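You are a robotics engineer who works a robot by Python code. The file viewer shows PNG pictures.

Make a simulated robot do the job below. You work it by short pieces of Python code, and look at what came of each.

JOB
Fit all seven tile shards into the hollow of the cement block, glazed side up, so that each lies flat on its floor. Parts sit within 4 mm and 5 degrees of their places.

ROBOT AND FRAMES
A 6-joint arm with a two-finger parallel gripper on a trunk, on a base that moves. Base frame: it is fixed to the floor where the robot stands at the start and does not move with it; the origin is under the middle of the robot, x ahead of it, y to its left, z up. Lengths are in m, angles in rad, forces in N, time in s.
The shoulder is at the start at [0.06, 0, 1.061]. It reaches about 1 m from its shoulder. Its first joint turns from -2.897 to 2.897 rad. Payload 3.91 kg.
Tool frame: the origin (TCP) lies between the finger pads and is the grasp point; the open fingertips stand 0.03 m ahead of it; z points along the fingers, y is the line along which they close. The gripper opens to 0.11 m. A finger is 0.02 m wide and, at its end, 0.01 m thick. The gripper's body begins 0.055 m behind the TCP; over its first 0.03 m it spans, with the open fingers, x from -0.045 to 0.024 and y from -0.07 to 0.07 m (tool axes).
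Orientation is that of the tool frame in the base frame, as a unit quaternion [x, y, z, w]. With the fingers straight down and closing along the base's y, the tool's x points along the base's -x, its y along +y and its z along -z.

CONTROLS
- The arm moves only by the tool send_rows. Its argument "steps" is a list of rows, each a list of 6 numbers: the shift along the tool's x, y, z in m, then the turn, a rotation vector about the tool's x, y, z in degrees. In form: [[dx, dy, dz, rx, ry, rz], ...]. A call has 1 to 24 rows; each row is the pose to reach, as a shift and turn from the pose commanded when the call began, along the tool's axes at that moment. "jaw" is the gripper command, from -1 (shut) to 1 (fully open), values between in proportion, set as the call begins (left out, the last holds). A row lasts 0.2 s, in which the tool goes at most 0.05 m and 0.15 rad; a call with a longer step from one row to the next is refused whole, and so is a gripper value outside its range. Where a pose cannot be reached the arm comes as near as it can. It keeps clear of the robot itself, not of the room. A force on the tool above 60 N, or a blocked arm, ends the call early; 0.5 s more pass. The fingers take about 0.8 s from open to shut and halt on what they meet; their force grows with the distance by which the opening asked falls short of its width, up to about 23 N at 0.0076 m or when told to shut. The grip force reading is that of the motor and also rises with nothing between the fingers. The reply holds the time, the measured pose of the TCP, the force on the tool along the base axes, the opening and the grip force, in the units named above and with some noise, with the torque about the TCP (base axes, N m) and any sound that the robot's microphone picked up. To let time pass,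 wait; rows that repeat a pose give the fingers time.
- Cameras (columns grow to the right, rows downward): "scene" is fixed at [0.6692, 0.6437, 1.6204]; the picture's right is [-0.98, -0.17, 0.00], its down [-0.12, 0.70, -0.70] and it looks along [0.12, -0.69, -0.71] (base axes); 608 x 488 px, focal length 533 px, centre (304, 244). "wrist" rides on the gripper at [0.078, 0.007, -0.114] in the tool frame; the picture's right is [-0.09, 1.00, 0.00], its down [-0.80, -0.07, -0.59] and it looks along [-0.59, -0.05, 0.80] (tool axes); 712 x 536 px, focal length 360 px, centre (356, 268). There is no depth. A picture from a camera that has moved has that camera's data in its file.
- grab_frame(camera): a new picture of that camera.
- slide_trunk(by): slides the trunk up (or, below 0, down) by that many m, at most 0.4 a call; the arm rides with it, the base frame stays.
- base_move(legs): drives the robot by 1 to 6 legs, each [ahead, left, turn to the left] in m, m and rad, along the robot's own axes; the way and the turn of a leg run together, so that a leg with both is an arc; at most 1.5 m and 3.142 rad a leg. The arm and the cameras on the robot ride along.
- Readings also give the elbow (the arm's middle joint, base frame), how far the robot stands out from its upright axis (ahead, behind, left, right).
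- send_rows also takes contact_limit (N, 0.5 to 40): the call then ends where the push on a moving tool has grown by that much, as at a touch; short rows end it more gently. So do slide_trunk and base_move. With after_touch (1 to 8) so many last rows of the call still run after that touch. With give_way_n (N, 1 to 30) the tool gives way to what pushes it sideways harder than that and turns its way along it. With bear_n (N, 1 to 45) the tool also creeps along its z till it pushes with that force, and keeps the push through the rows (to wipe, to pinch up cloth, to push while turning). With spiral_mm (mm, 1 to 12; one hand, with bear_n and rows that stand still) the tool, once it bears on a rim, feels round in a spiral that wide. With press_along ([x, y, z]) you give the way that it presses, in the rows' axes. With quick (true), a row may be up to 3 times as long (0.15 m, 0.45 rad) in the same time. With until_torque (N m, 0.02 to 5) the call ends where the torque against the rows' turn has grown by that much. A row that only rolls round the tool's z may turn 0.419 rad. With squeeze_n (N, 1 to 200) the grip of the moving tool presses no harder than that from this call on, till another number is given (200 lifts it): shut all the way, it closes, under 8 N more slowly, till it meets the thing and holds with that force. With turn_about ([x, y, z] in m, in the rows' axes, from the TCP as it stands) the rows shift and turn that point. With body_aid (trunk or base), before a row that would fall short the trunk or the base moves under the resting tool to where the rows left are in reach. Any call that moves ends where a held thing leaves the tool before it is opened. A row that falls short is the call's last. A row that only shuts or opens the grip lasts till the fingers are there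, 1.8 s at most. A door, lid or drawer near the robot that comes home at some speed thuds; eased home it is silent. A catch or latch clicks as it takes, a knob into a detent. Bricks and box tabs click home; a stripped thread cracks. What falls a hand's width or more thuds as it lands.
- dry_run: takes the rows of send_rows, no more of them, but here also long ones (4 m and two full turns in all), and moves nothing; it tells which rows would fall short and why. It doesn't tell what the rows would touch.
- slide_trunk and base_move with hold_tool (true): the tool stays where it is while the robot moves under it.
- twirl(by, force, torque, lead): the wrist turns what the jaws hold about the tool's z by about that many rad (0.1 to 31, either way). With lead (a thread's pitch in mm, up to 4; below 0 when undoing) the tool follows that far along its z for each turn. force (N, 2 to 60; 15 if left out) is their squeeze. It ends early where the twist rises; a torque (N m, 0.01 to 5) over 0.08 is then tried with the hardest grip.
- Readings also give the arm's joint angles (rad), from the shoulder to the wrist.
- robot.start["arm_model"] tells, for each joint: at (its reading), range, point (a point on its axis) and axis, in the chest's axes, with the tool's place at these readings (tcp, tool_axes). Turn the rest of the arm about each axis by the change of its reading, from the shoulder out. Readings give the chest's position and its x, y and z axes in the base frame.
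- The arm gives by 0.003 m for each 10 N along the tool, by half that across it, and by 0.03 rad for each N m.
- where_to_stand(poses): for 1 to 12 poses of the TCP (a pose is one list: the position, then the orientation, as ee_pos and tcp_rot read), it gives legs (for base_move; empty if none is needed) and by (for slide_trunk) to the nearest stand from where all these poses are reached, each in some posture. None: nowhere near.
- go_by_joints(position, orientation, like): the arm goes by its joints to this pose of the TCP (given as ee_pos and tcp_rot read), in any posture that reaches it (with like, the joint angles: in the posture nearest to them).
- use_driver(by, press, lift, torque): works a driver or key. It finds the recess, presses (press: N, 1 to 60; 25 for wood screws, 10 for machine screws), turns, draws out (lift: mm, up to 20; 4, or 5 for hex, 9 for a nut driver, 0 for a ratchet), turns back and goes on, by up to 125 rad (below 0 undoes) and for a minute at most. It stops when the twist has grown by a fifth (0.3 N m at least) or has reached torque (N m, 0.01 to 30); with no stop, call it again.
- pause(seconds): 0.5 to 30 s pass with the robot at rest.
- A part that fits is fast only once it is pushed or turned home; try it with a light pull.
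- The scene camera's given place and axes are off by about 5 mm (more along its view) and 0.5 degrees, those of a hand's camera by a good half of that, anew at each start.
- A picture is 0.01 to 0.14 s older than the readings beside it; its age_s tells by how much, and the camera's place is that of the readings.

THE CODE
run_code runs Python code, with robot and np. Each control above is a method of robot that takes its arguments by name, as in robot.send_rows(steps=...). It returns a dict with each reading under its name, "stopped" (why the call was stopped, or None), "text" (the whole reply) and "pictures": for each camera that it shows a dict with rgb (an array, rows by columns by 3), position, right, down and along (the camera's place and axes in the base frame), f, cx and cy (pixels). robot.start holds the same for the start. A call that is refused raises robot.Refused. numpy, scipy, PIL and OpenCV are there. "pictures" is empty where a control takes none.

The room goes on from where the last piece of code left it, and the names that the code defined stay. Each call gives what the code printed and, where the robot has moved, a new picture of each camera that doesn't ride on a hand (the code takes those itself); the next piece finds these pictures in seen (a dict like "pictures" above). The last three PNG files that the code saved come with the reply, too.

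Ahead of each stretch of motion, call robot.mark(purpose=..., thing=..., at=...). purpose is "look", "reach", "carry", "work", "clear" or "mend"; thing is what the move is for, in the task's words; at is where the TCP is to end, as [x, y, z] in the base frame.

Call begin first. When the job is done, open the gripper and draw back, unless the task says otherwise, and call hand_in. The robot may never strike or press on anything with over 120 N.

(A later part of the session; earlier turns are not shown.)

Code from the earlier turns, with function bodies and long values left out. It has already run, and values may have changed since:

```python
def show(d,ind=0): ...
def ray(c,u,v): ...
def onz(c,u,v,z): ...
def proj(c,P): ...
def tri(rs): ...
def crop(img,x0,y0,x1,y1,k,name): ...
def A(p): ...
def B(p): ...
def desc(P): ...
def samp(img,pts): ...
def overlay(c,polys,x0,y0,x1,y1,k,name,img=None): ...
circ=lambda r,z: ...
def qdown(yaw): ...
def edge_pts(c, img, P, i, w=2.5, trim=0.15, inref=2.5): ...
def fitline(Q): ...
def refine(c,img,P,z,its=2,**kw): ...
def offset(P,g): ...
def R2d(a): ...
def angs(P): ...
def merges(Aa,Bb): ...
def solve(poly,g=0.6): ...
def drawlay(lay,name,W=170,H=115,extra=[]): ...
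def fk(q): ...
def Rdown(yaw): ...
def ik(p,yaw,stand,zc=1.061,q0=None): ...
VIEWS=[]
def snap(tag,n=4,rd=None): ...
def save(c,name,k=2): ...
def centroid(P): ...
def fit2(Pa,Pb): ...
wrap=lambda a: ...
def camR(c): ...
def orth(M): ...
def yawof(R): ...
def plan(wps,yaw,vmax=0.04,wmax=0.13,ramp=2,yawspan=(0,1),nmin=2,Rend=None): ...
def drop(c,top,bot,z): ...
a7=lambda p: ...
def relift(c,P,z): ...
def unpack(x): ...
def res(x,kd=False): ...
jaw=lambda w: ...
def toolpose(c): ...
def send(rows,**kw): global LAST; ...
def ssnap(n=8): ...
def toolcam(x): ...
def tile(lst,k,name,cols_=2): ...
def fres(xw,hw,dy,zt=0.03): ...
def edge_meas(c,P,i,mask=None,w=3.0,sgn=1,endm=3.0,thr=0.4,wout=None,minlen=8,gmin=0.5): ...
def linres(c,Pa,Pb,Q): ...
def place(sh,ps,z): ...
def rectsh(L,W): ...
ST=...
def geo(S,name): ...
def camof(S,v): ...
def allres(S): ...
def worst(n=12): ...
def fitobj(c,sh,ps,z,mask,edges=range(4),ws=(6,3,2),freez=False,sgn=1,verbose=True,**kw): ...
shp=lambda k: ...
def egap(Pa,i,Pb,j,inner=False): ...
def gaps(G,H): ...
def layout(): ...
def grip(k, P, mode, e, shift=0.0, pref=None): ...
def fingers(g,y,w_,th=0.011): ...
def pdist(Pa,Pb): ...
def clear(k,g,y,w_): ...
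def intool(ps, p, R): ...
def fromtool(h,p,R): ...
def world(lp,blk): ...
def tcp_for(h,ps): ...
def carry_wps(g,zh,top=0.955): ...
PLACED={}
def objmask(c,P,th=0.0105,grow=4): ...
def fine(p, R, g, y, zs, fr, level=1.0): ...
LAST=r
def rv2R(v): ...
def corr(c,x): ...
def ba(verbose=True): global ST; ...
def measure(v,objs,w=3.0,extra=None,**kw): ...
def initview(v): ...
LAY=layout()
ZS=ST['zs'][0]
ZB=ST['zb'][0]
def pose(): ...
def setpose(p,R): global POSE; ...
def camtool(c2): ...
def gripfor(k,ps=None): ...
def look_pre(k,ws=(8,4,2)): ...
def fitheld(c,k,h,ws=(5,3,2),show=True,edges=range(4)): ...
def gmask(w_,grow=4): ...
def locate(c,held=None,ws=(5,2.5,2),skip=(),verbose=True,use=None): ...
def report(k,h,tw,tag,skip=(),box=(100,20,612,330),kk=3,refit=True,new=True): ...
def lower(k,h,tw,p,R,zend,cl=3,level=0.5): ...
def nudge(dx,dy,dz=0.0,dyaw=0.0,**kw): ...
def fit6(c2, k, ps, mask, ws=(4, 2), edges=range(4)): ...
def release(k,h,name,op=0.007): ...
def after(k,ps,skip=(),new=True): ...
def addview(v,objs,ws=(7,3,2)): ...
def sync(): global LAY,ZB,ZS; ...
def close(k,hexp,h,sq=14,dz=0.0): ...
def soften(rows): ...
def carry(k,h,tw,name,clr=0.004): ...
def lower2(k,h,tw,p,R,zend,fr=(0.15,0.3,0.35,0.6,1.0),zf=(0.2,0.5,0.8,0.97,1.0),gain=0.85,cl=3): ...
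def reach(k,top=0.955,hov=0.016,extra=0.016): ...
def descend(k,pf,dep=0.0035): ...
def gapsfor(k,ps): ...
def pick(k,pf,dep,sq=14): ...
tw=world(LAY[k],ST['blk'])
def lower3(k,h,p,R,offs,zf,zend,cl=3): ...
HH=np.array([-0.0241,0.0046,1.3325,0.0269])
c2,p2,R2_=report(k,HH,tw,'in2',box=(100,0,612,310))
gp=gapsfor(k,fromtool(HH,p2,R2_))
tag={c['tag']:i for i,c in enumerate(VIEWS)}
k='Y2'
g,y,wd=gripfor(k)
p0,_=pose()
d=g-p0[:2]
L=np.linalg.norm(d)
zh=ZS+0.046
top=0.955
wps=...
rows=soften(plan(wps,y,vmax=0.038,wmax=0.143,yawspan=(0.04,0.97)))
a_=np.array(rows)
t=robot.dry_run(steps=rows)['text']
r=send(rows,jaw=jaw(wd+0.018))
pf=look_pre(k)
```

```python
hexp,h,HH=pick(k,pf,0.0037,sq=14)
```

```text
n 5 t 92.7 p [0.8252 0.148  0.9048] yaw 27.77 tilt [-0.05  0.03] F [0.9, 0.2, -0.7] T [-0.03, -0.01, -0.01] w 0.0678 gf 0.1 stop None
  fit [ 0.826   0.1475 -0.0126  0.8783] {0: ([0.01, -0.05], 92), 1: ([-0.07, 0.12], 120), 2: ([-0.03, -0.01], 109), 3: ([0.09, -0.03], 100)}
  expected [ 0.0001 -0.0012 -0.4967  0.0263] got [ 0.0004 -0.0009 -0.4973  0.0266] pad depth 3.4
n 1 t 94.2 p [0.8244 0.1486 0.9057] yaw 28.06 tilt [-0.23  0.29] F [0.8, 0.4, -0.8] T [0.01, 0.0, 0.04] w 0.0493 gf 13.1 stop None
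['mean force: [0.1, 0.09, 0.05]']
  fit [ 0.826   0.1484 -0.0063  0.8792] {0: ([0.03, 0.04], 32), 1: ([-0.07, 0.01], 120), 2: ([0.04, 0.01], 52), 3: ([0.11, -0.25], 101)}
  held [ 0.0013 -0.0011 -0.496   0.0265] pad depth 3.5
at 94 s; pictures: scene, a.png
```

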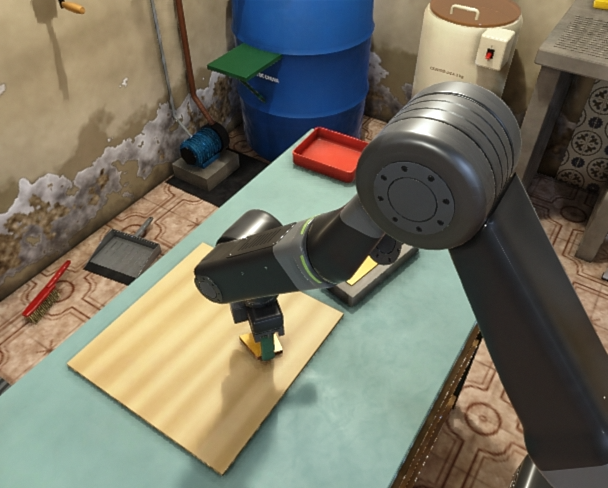

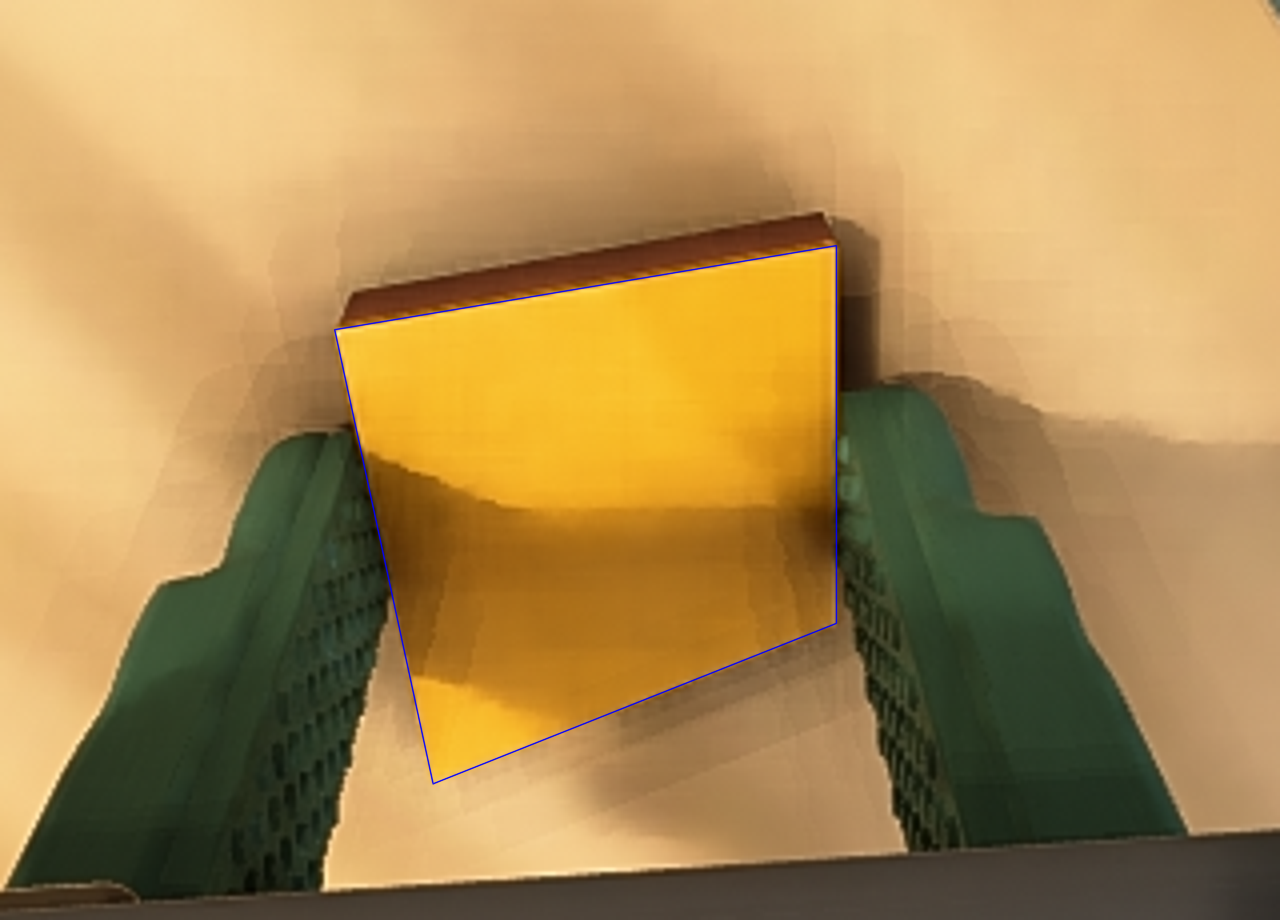

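```python
tw=world(LAY[k]+[0.0005,0.0011,0],ST['blk']);print(gapsfor(k,tw))
r=carry(k,HH,tw,'last yellow tile shard',clr=0.0035)
c2,p2,R2_=report(k,HH,tw,'hover')
P6=fit6(c2,k,fromtool(HH,p2,R2_),gmask(LAST['width'],2))
```

```text
{('Y2', 3, 'wall'): [1.7, 1.8], ('P', 0, 'Y2'): [3.0, 3.1], ('Y2', 0, 'R3'): [3.5, 3.1], ('Y2', 1, 'K'): [1.6, 1.6], ('Y2', 1, 'R2'): [2.2, 2.1]}
every row is in reach [ 0.7028 -0.1266] -56.03105097873963 0.9322127313912885
n 17 t 98.4 p [ 0.7019 -0.1273  0.9331] yaw -55.83 tilt [ 0.38 -0.51] F [-0.7, 0.1, -1.1] T [-0.01, -0.01, 0.0] w 0.0493 gf 13.4 stop None
  fit [ 0.7017 -0.1289 -1.4662  0.9073] {0: ([0.15, 0.04], 32), 1: ([-0.13, -0.03], 117), 2: ([0.6, -0.13], 50), 3: ([-0.11, -0.15], 108)}
  inhand [ 0.0009 -0.0011 -0.4917  0.0258] was [ 0.0013 -0.0011 -0.496   0.0265]
  loc [ 0.3  1.8 -0.6  0.3  0.2  0.4] {'hin.0': ([-0.4, -0.4], 18), 'hout.0': ([0.1, 0.4], 8), 'hout.1': ([0.1, -0.1], 88), 'hout.2': ([0.4, 0.3], 86), 'hout.3': ([0.7, 0.3], 32), 'K.0': ([0.3, -0.1], 100), 'K.1': ([0.5, -0.1], 106), 'K.2': ([0.2, -0.0], 119), 'K.3': ([0.2, 0.1], 113), 'P.1': ([0.2, -0.0], 104), 'P.2': ([-0.1, -0.3], 59), 'Y1.0': ([0.3, 0.3], 67), 'Y1.1': ([0.0, 0.2], 37), 'R1.0': ([-0.1, -0.1], 41), 'R1.1': ([-0.2, -0.1], 107), 'R1.2': ([-0.1, -0.2], 117), 'R1.3': ([-0.1, 0.1], 62), 'R2.1': ([-0.4, -0.1], 109), 'R2.2': ([-0.3, -0.2], 117), 'R2.3': ([-0.1, -0.0], 84), 'R3.0': ([-0.1, -0.1], 43), 'R3.1': ([0.1, 0.1], 120), 'R3.2': ([0.5, 0.5], 31), 'R3.3': ([-0.1, 0.4], 85)}
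  tool [ 0.7026 -0.1274  0.9328] tilt [ 0.4294 -0.4606] err(block axes) mm [-0.831 -0.529] deg 0.28 tip over rim 12.1 bottom over rim 6.9
  gaps {('Y2', 3, 'wall'): [1.0, 1.4], ('P', 0, 'Y2'): [2.5, 2.4], ('Y2', 0, 'R3'): [4.0, 3.8], ('Y2', 1, 'K'): [2.4, 2.4], ('Y2', 1, 'R2'): [2.8, 2.9]}
  fit6 tilt [-0.7258 -0.2948] corner z over rim [17.1 16.6 16.8 17.5] res [ 0.04 -0.03 -0.11  0.11  0.03 -0.03  0.08 -0.08]
at 98 s; pictures: scene, a.png
```

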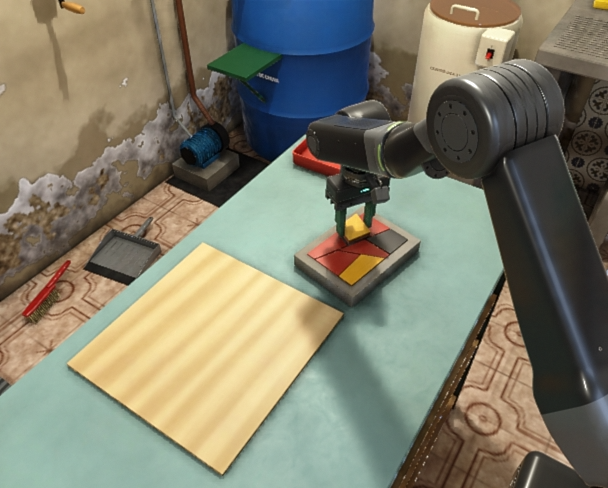

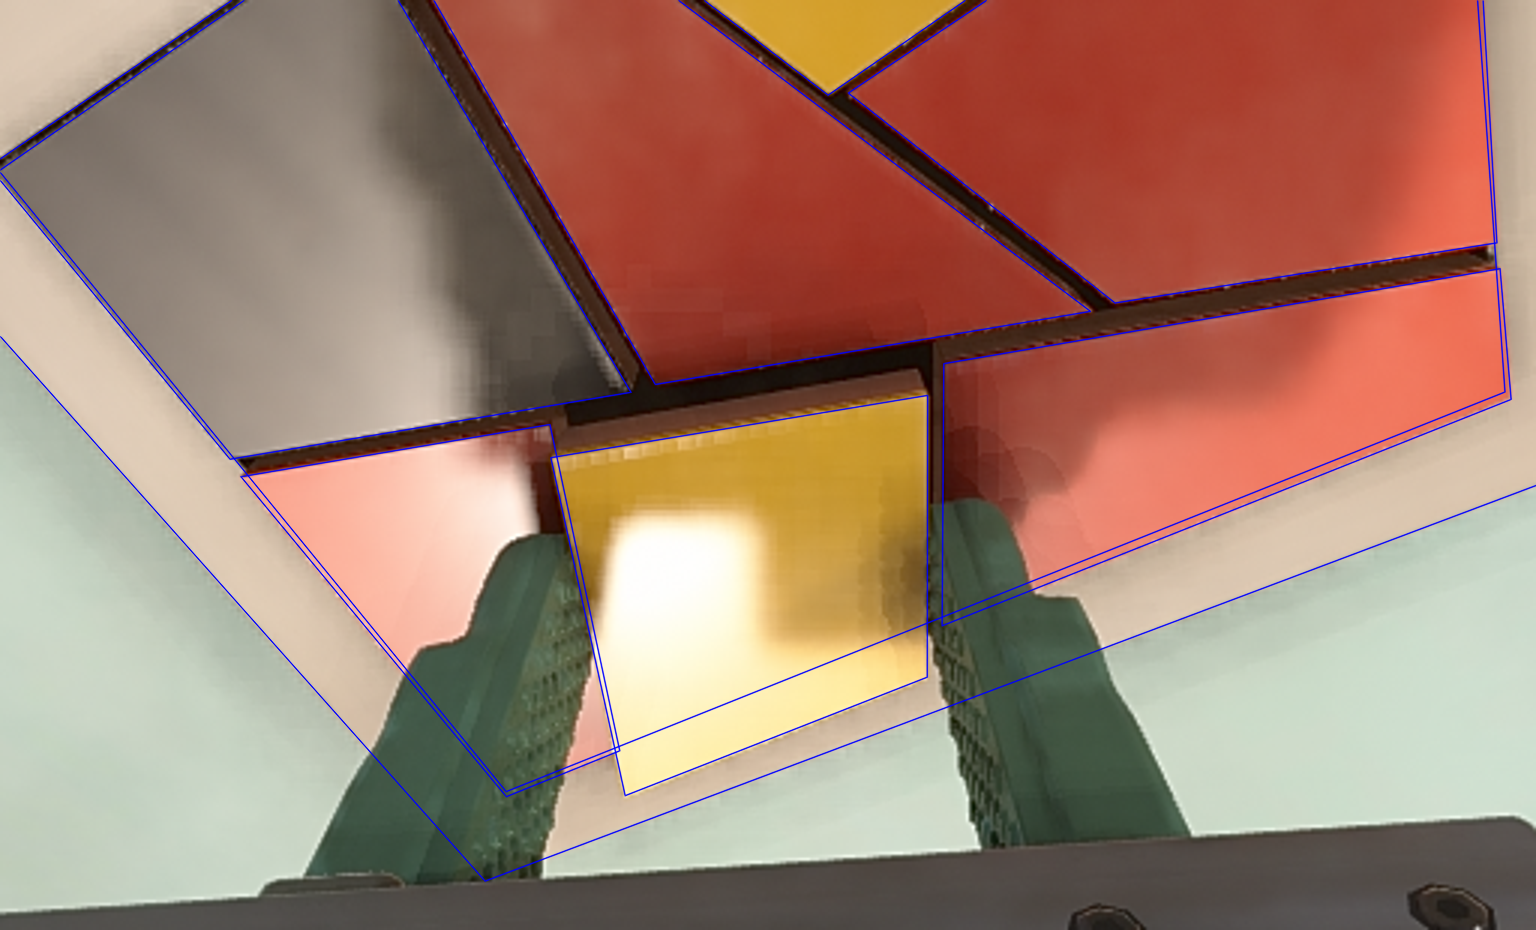

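```python
r=lower3(k,HH,p2,R2_,[(0.1,1.0),(0.3,1.2),(0.3,1.2),(0.3,1.2),(0.3,1.1)],[0.15,0.45,0.78,0.95,1],ZB+0.0028+0.0313+0.0005)
c2,p2,R2_=report(k,HH,tw,'in')
P6=fit6(c2,k,fromtool(HH,p2,R2_),gmask(LAST['width'],2))
```

```text
n 5 t 99.6 p [ 0.7018 -0.1263  0.9241] yaw -56.29 tilt [ 0.26 -0.39] F [0.5, -0.5, -0.7] T [-0.01, 0.02, -0.03] w 0.0493 gf 12.8 stop None
  fit [ 0.7015 -0.128  -1.4766  0.8983] {0: ([0.1, 0.03], 31), 1: ([-0.18, 0.05], 117), 2: ([0.59, -0.21], 54), 3: ([-0.12, -0.05], 108)}
  inhand [ 0.001  -0.0012 -0.4942  0.0258] was [ 0.0013 -0.0011 -0.496   0.0265]
  loc [0.2 2.  0.2 0.9 0.7 0.9] {'hin.0': ([-0.4, -0.3], 15), 'hout.0': ([-0.4, 0.6], 11), 'hout.1': ([0.1, -0.0], 90), 'hout.2': ([0.1, 0.3], 81), 'hout.3': ([1.2, 1.0], 29), 'K.0': ([0.3, -0.1], 100), 'K.1': ([0.6, -0.1], 112), 'K.2': ([0.2, 0.1], 120), 'K.3': ([0.1, 0.1], 92), 'P.0': ([0.7, 0.3], 19), 'P.1': ([0.2, 0.1], 108), 'P.2': ([0.0, -0.2], 58), 'Y1.0': ([0.2, 0.3], 69), 'Y1.1': ([0.1, 0.1], 39), 'R1.0': ([-0.1, 0.0], 40), 'R1.1': ([-0.2, -0.1], 102), 'R1.2': ([-0.1, -0.2], 116), 'R1.3': ([-0.1, 0.1], 61), 'R2.1': ([-0.4, -0.0], 111), 'R2.2': ([-0.2, -0.1], 43), 'R2.3': ([-0.0, 0.0], 91), 'R3.0': ([-0.0, -0.3], 45), 'R3.1': ([0.0, 0.1], 120), 'R3.2': ([0.5, 0.6], 32), 'R3.3': ([0.0, 0.4], 82)}
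  tool [ 0.7034 -0.1268  0.9238] tilt [ 0.3449 -0.3294] err(block axes) mm [ 0.196  -0.8118] deg -0.2 tip over rim 3.1 bottom over rim -2.1
  gaps {('Y2', 3, 'wall'): [1.0, 0.9], ('P', 0, 'Y2'): [3.3, 3.7], ('Y2', 0, 'R3'): [3.0, 2.5], ('Y2', 1, 'K'): [2.3, 2.2], ('Y2', 1, 'R2'): [3.0, 2.8]}
  fit6 tilt [-0.8835 -0.0319] corner z over rim [7.9 7.3 7.8 8.6] res [ 0.01 -0.01 -0.12  0.12  0.04 -0.05  0.09 -0.09]
at 100 s; pictures: scene, a.png
```

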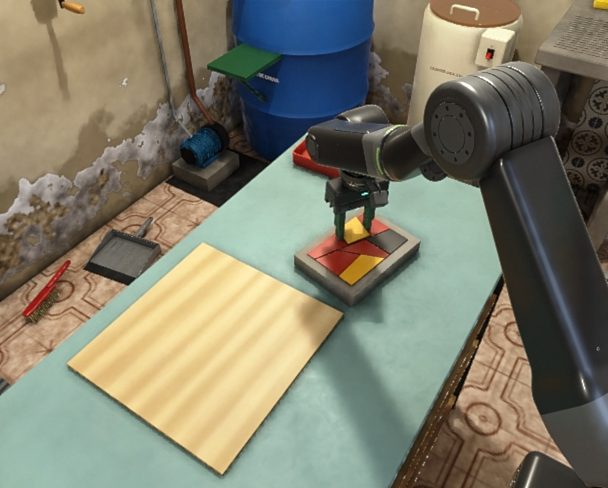

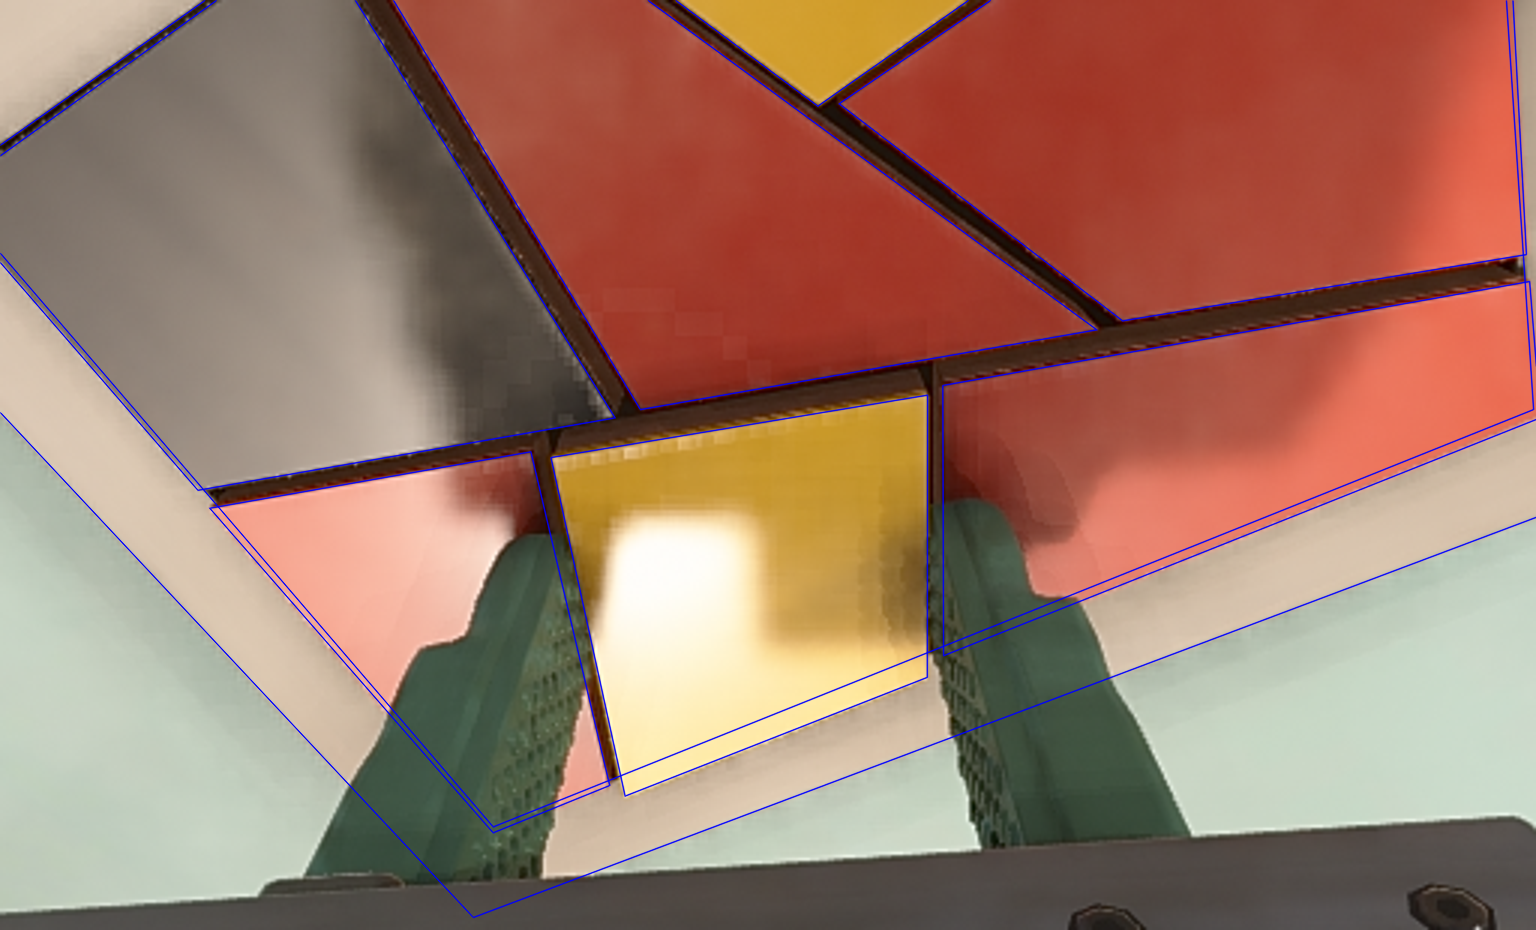

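```python
pf=release(k,HH,'last yellow tile shard')
```

```text
n 1 t 100.4 p [ 0.7014 -0.1265  0.9229] yaw -56.37 tilt [ 0.27 -0.17] F [0.2, -0.4, 0.6] T [-0.03, 0.02, -0.02] w 0.0563 gf 0.0 stop None
['mean force: [-0.31, -0.04, -0.43]']
  loc [-0.9  1.6 -2.1  0.6  1.4 -0. ] {'hin.0': ([-0.4, -0.3], 15), 'hout.0': ([-0.4, 0.4], 12), 'hout.1': ([0.1, 0.0], 88), 'hout.2': ([0.2, 0.3], 81), 'hout.3': ([1.1, 1.4], 27), 'K.0': ([0.3, -0.1], 99), 'K.1': ([0.6, -0.1], 113), 'K.2': ([0.2, 0.1], 120), 'K.3': ([0.1, 0.1], 101), 'P.0': ([0.2, 0.1], 54), 'P.1': ([0.2, 0.1], 108), 'P.2': ([0.1, -0.1], 51), 'P.3': ([-0.1, -0.1], 21), 'Y1.0': ([0.2, 0.3], 69), 'Y1.1': ([0.0, 0.1], 38), 'R1.0': ([-0.0, -0.0], 41), 'R1.1': ([-0.2, -0.1], 107), 'R1.2': ([-0.1, -0.1], 114), 'R1.3': ([-0.1, -0.1], 61), 'R2.1': ([-0.4, -0.1], 110), 'R2.2': ([-0.2, -0.3], 42), 'R2.3': ([-0.1, 0.0], 89), 'R3.0': ([-0.1, -0.1], 45), 'R3.1': ([0.0, 0.1], 120), 'R3.2': ([0.4, -0.1], 32), 'R3.3': ([0.1, 0.5], 78)}
  fit [ 0.7029 -0.1294 -1.4786  0.8919] {0: ([-0.21, -0.27], 92), 1: ([-0.28, -0.03], 120), 2: ([-0.41, -0.67], 113), 3: ([-0.18, -0.28], 105)}
  fit6 tilt [-0.2016  0.4126] corner z over rim [3.1 3.1 3.5 3.5] res [-0.07  0.04 -0.11  0.12  0.06 -0.1   0.1  -0.08]
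  gaps {('Y2', 3, 'wall'): [1.0, 0.9], ('P', 0, 'Y2'): [2.5, 2.9], ('Y2', 0, 'R3'): [3.8, 3.3], ('Y2', 1, 'K'): [2.6, 2.5], ('Y2', 1, 'R2'): [3.3, 3.1]}
  off place mm [-0.1753  0.2257] deg -0.2661889252575787
at 100 s; pictures: scene, a.png, b.png
```

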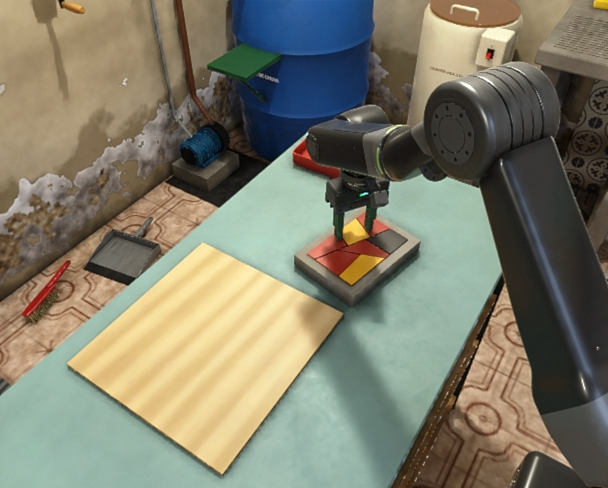

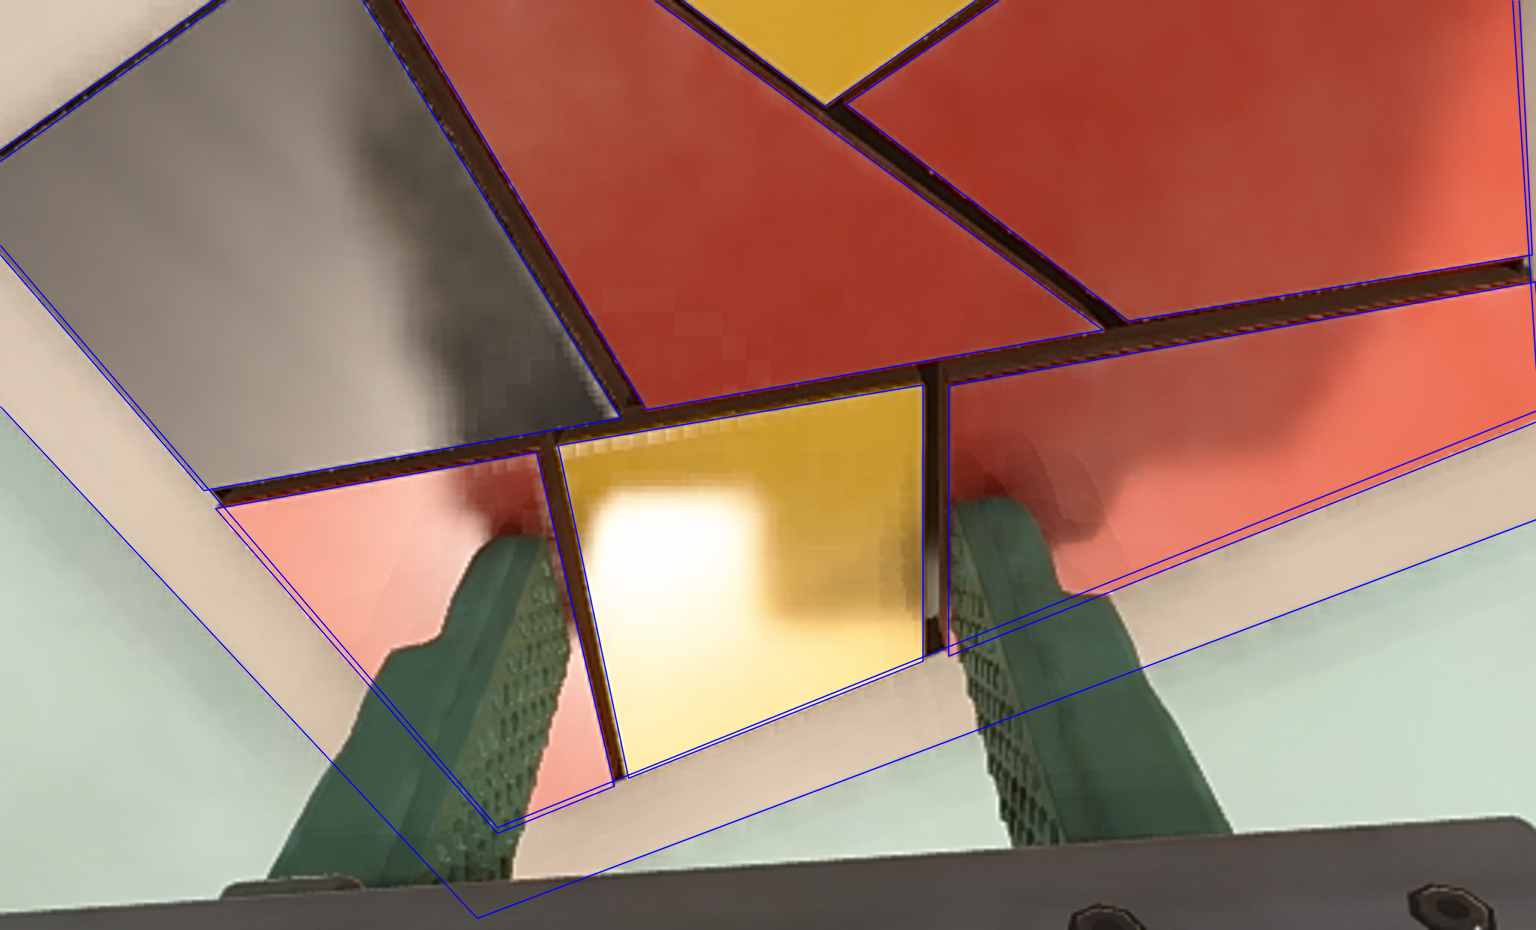

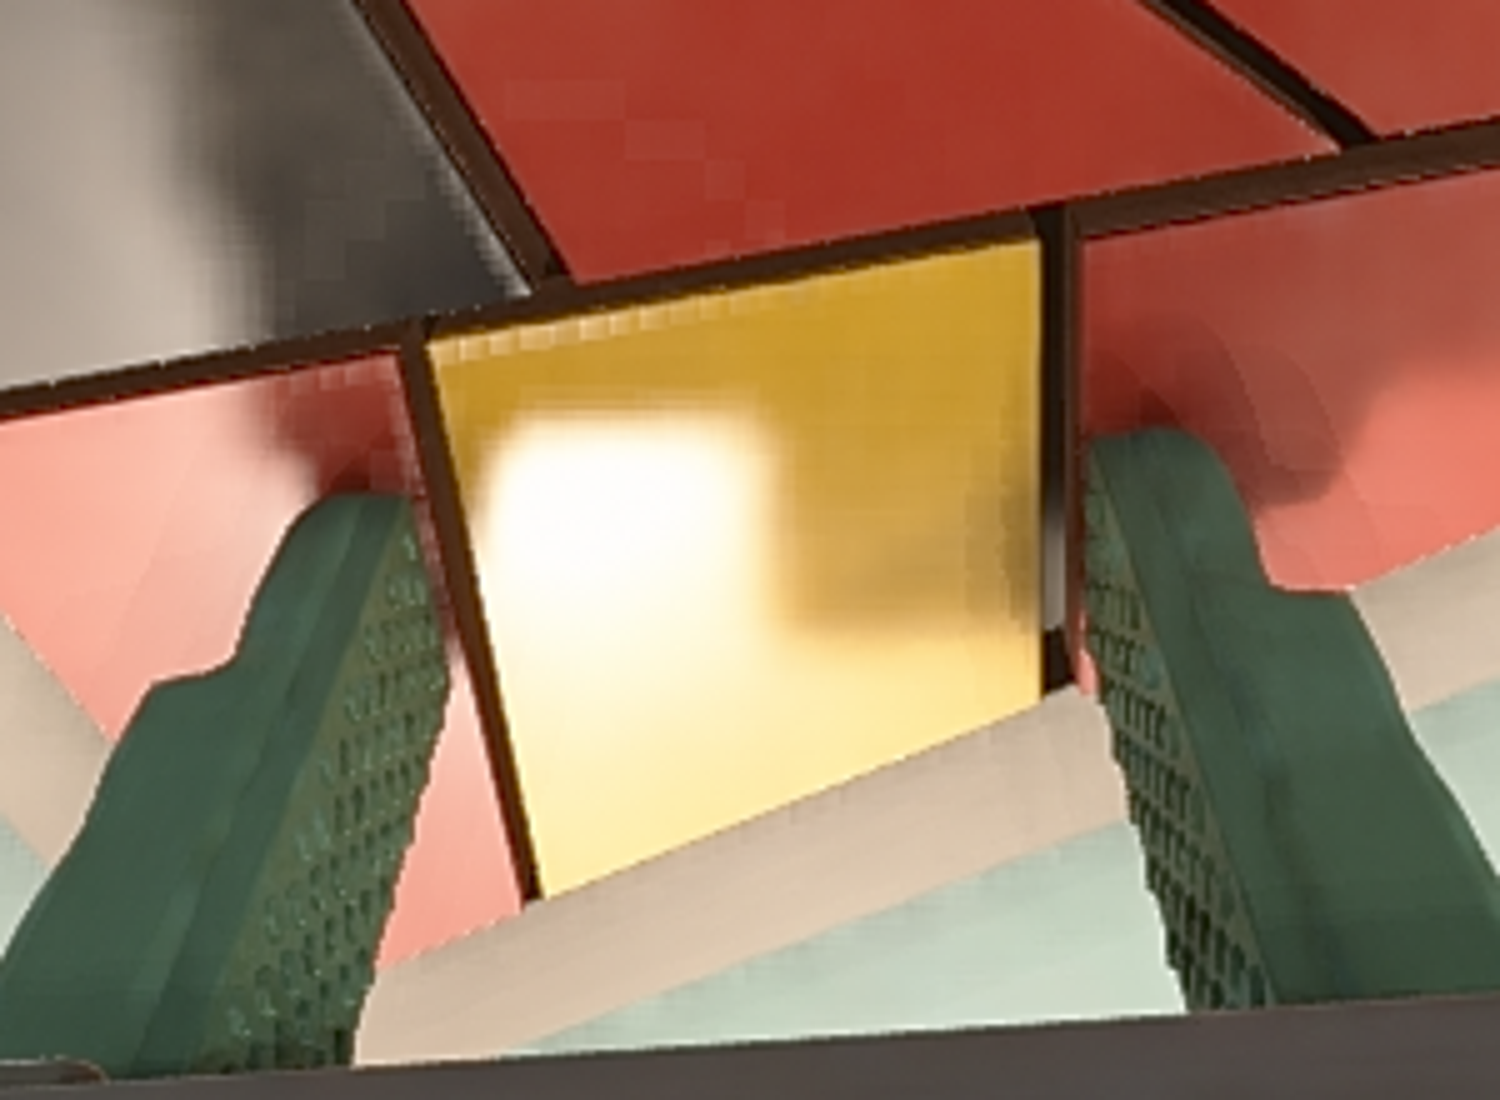

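```python
p0,R=pose();y=yawof(R);back=-np.array([np.cos(y),np.sin(y)])
end=np.r_[p0[:2]+back*0.065,1.04]
robot.mark(purpose='clear',thing='tile shards in the cement block',at=end.tolist())
r=send(plan([p0+[0,0,0.02],np.r_[p0[:2]+back*0.02,0.99],end],y,vmax=0.035),jaw=1)
c=snap('final',n=6,rd=r);c2,p2,R2_=locate(c,verbose=False)
for m,q in PLACED.items():
    f=fitobj(c2,shp(m),q[:3],q[3],gmask(0.11),ws=(2,1.5),verbose=False);t=world(LAY[m],ST['blk'])
    print(m,'off place mm',np.round(R2d(-ST['blk'][2])@(f[:2]-t[:2])*1000,1),'deg',round(np.degrees(wrap(f[2]-t[2])),2))
    fit6(c2,m,f,gmask(0.11),ws=(1.5,))
crop(c['rgb'],170,20,570,310,4,'a.png')
S2=ssnap();crop(S2['rgb'],280,195,435,315,8,'b.png')
overlay(corr(S2,ST['xs']),[geo(ST,'hout'),geo(ST,'bd')],0,100,608,488,2,'c.png')
```

```text
n 6 t 102.1 p [ 0.6669 -0.0718  1.0406] yaw -56.2 tilt [ 0.19 -0.18] F [0.0, -0.8, 0.4] T [0.05, 0.01, 0.05] w 0.1095 gf 0.1 stop None
K off place mm [ 0.9 -0.5] deg -0.15
  fit6 tilt [ 0.1551 -0.847 ] corner z over rim [3.8 3.2 2.6 3. ] res [-0.09  0.11  0.08 -0.1   0.11 -0.07 -0.1   0.07]
P off place mm [0.4 0.2] deg 0.18
  fit6 tilt [-0.2546  0.3612] corner z over rim [3.4 3.4 3.7 3.6] res [-0.02 -0.   -0.02  0.01 -0.01 -0.02  0.05 -0.04]
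Y1 off place mm [-0.6 -0.5] deg 0.1
  fit6 tilt [-0.3126 -0.9459] corner z over rim [3.1 3.8 4.1 3.6] res [-0.07  0.1  -0.05 -0.06  0.05 -0.02 -0.04 -0.03]
R1 off place mm [-0.3  0.9] deg -0.51
  fit6 tilt [-0.2148 -0.3043] corner z over rim [3.2 3.2 3.4 3.5] res [-0.03  0.02 -0.04  0.06  0.01 -0.04  0.03 -0.02]
R2 off place mm [ 1.  -0.1] deg 0.15
  fit6 tilt [-0.4672 -0.0024] corner z over rim [4.2 4.3 4.6 4.2] res [ 0.03  0.01 -0.11 -0.01  0.05 -0.08 -0.04 -0.11]
R3 off place mm [-0.1 -0.2] deg 0.41
  fit6 tilt [-0.8373  0.4166] corner z over rim [2.6 2.5 3.6 4. ] res [ 0.05 -0.04  0.01 -0.01 -0.05  0.07]
Y2 off place mm [-0.2  0.3] deg -0.33
  fit6 tilt [-0.1783  0.3191] corner z over rim [4.  4.  4.3 4.3] res [-0.11 -0.02 -0.04  0.03 -0.08 -0.06  0.04 -0.04]
at 102 s; pictures: scene, a.png, b.png, c.png
```

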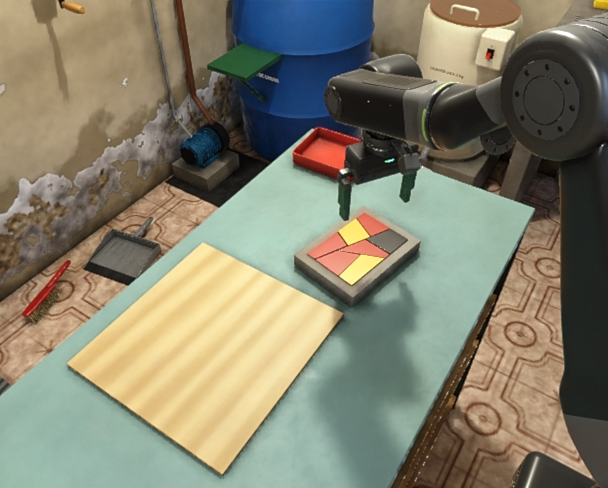

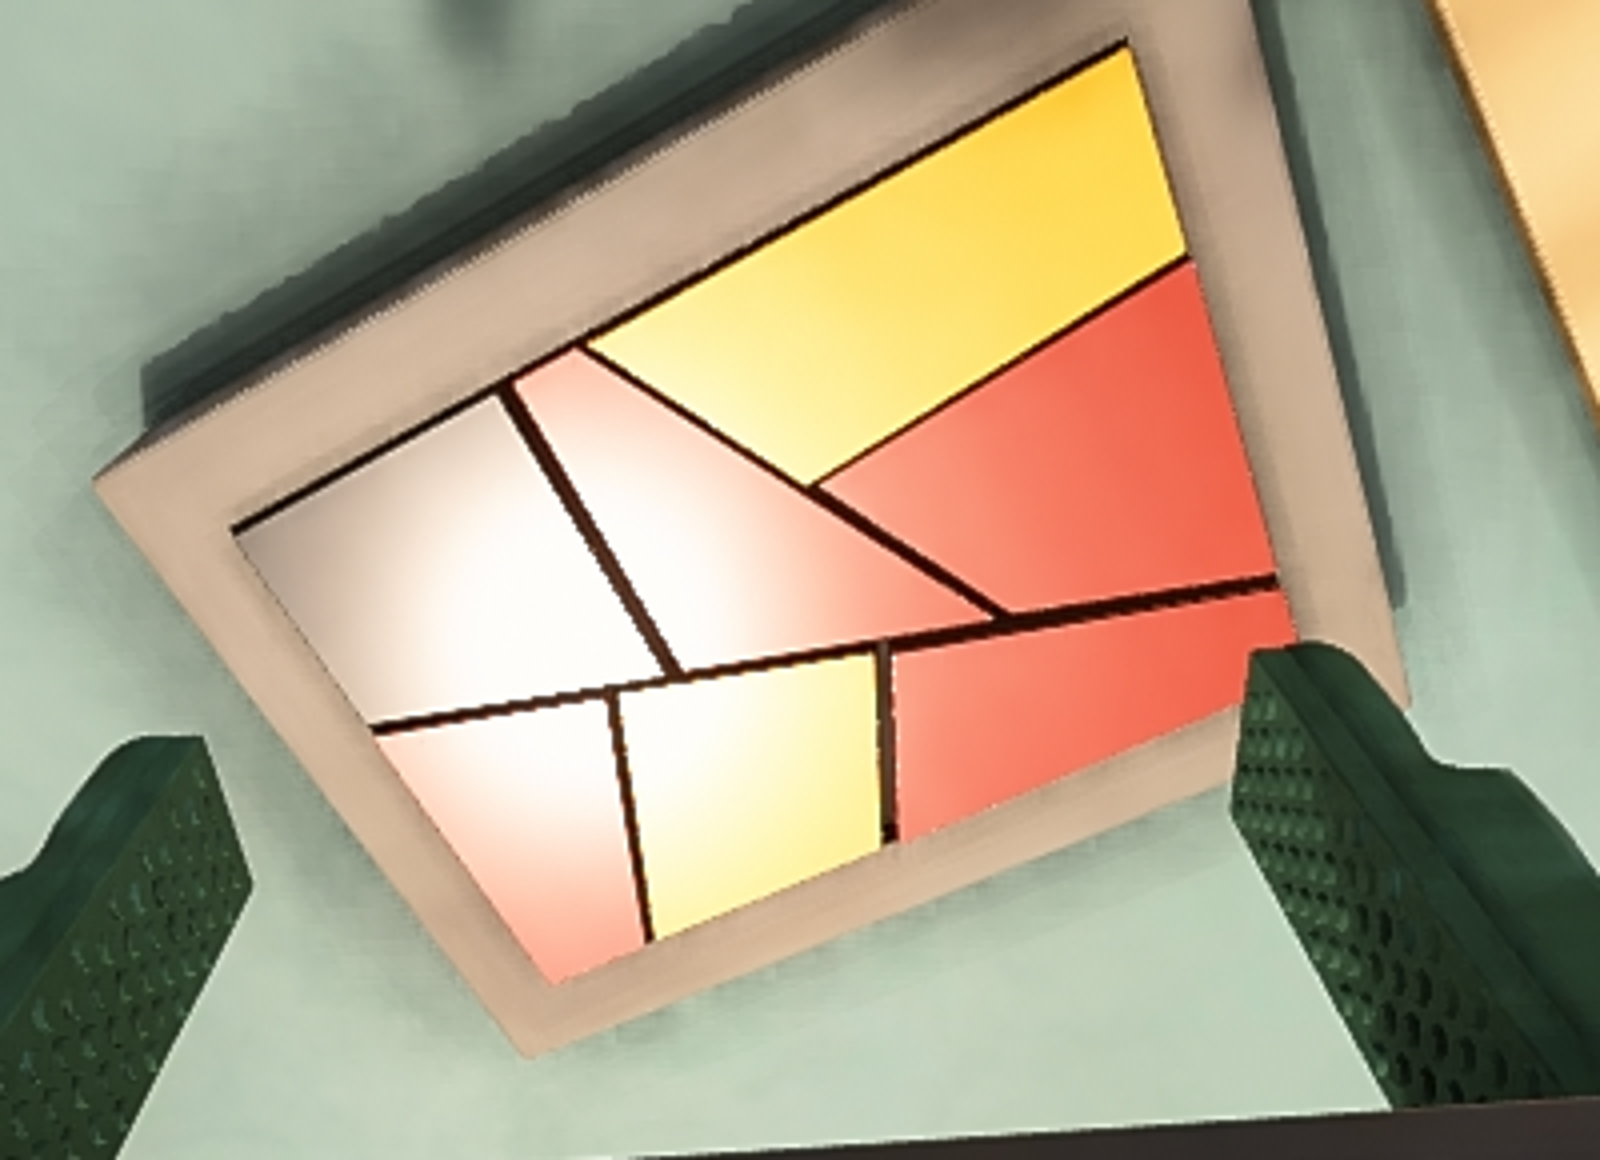

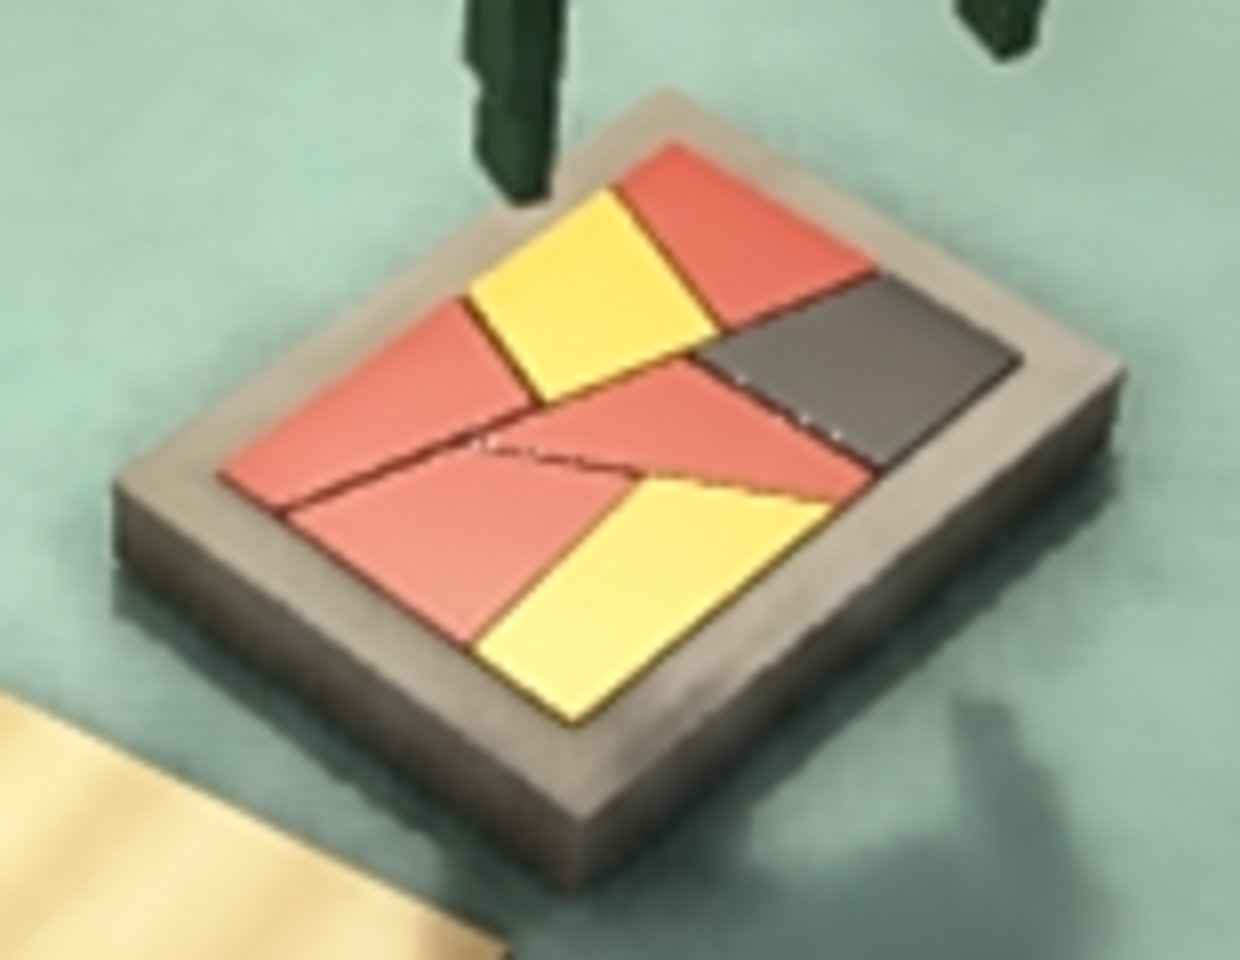

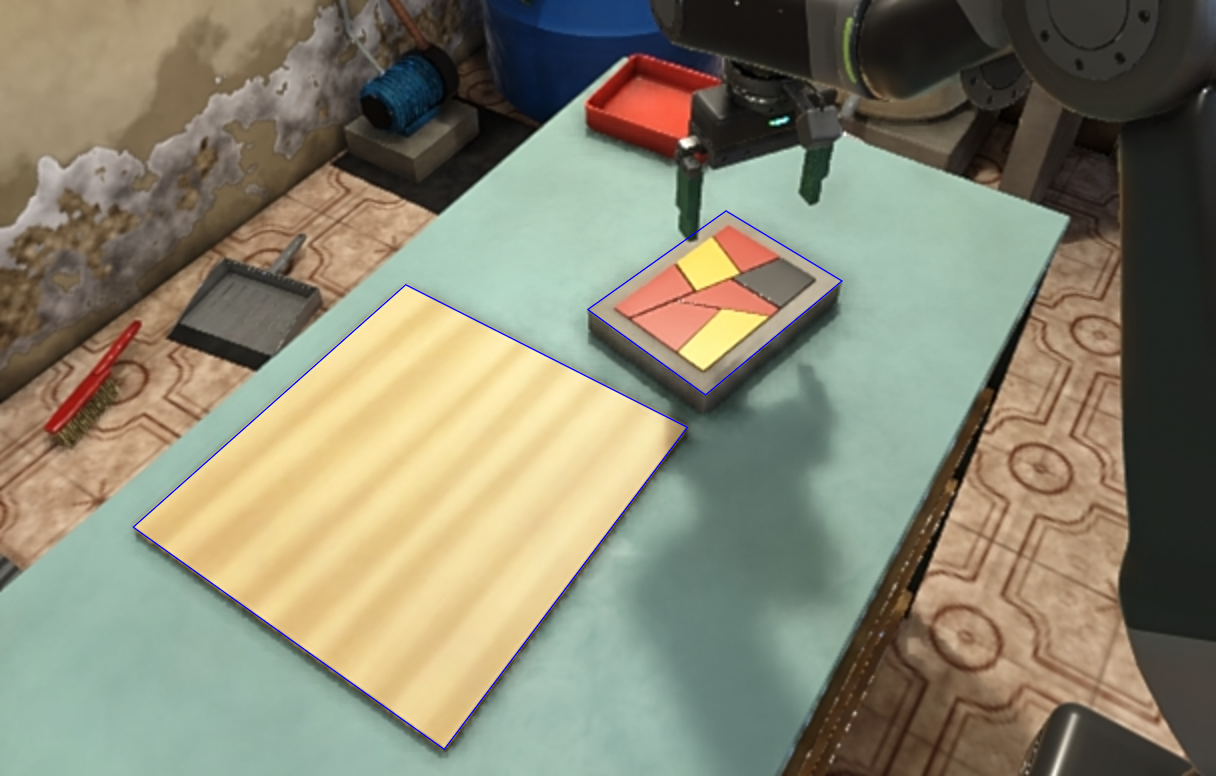

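Request:
hand_in()

```text
Handed in.
```

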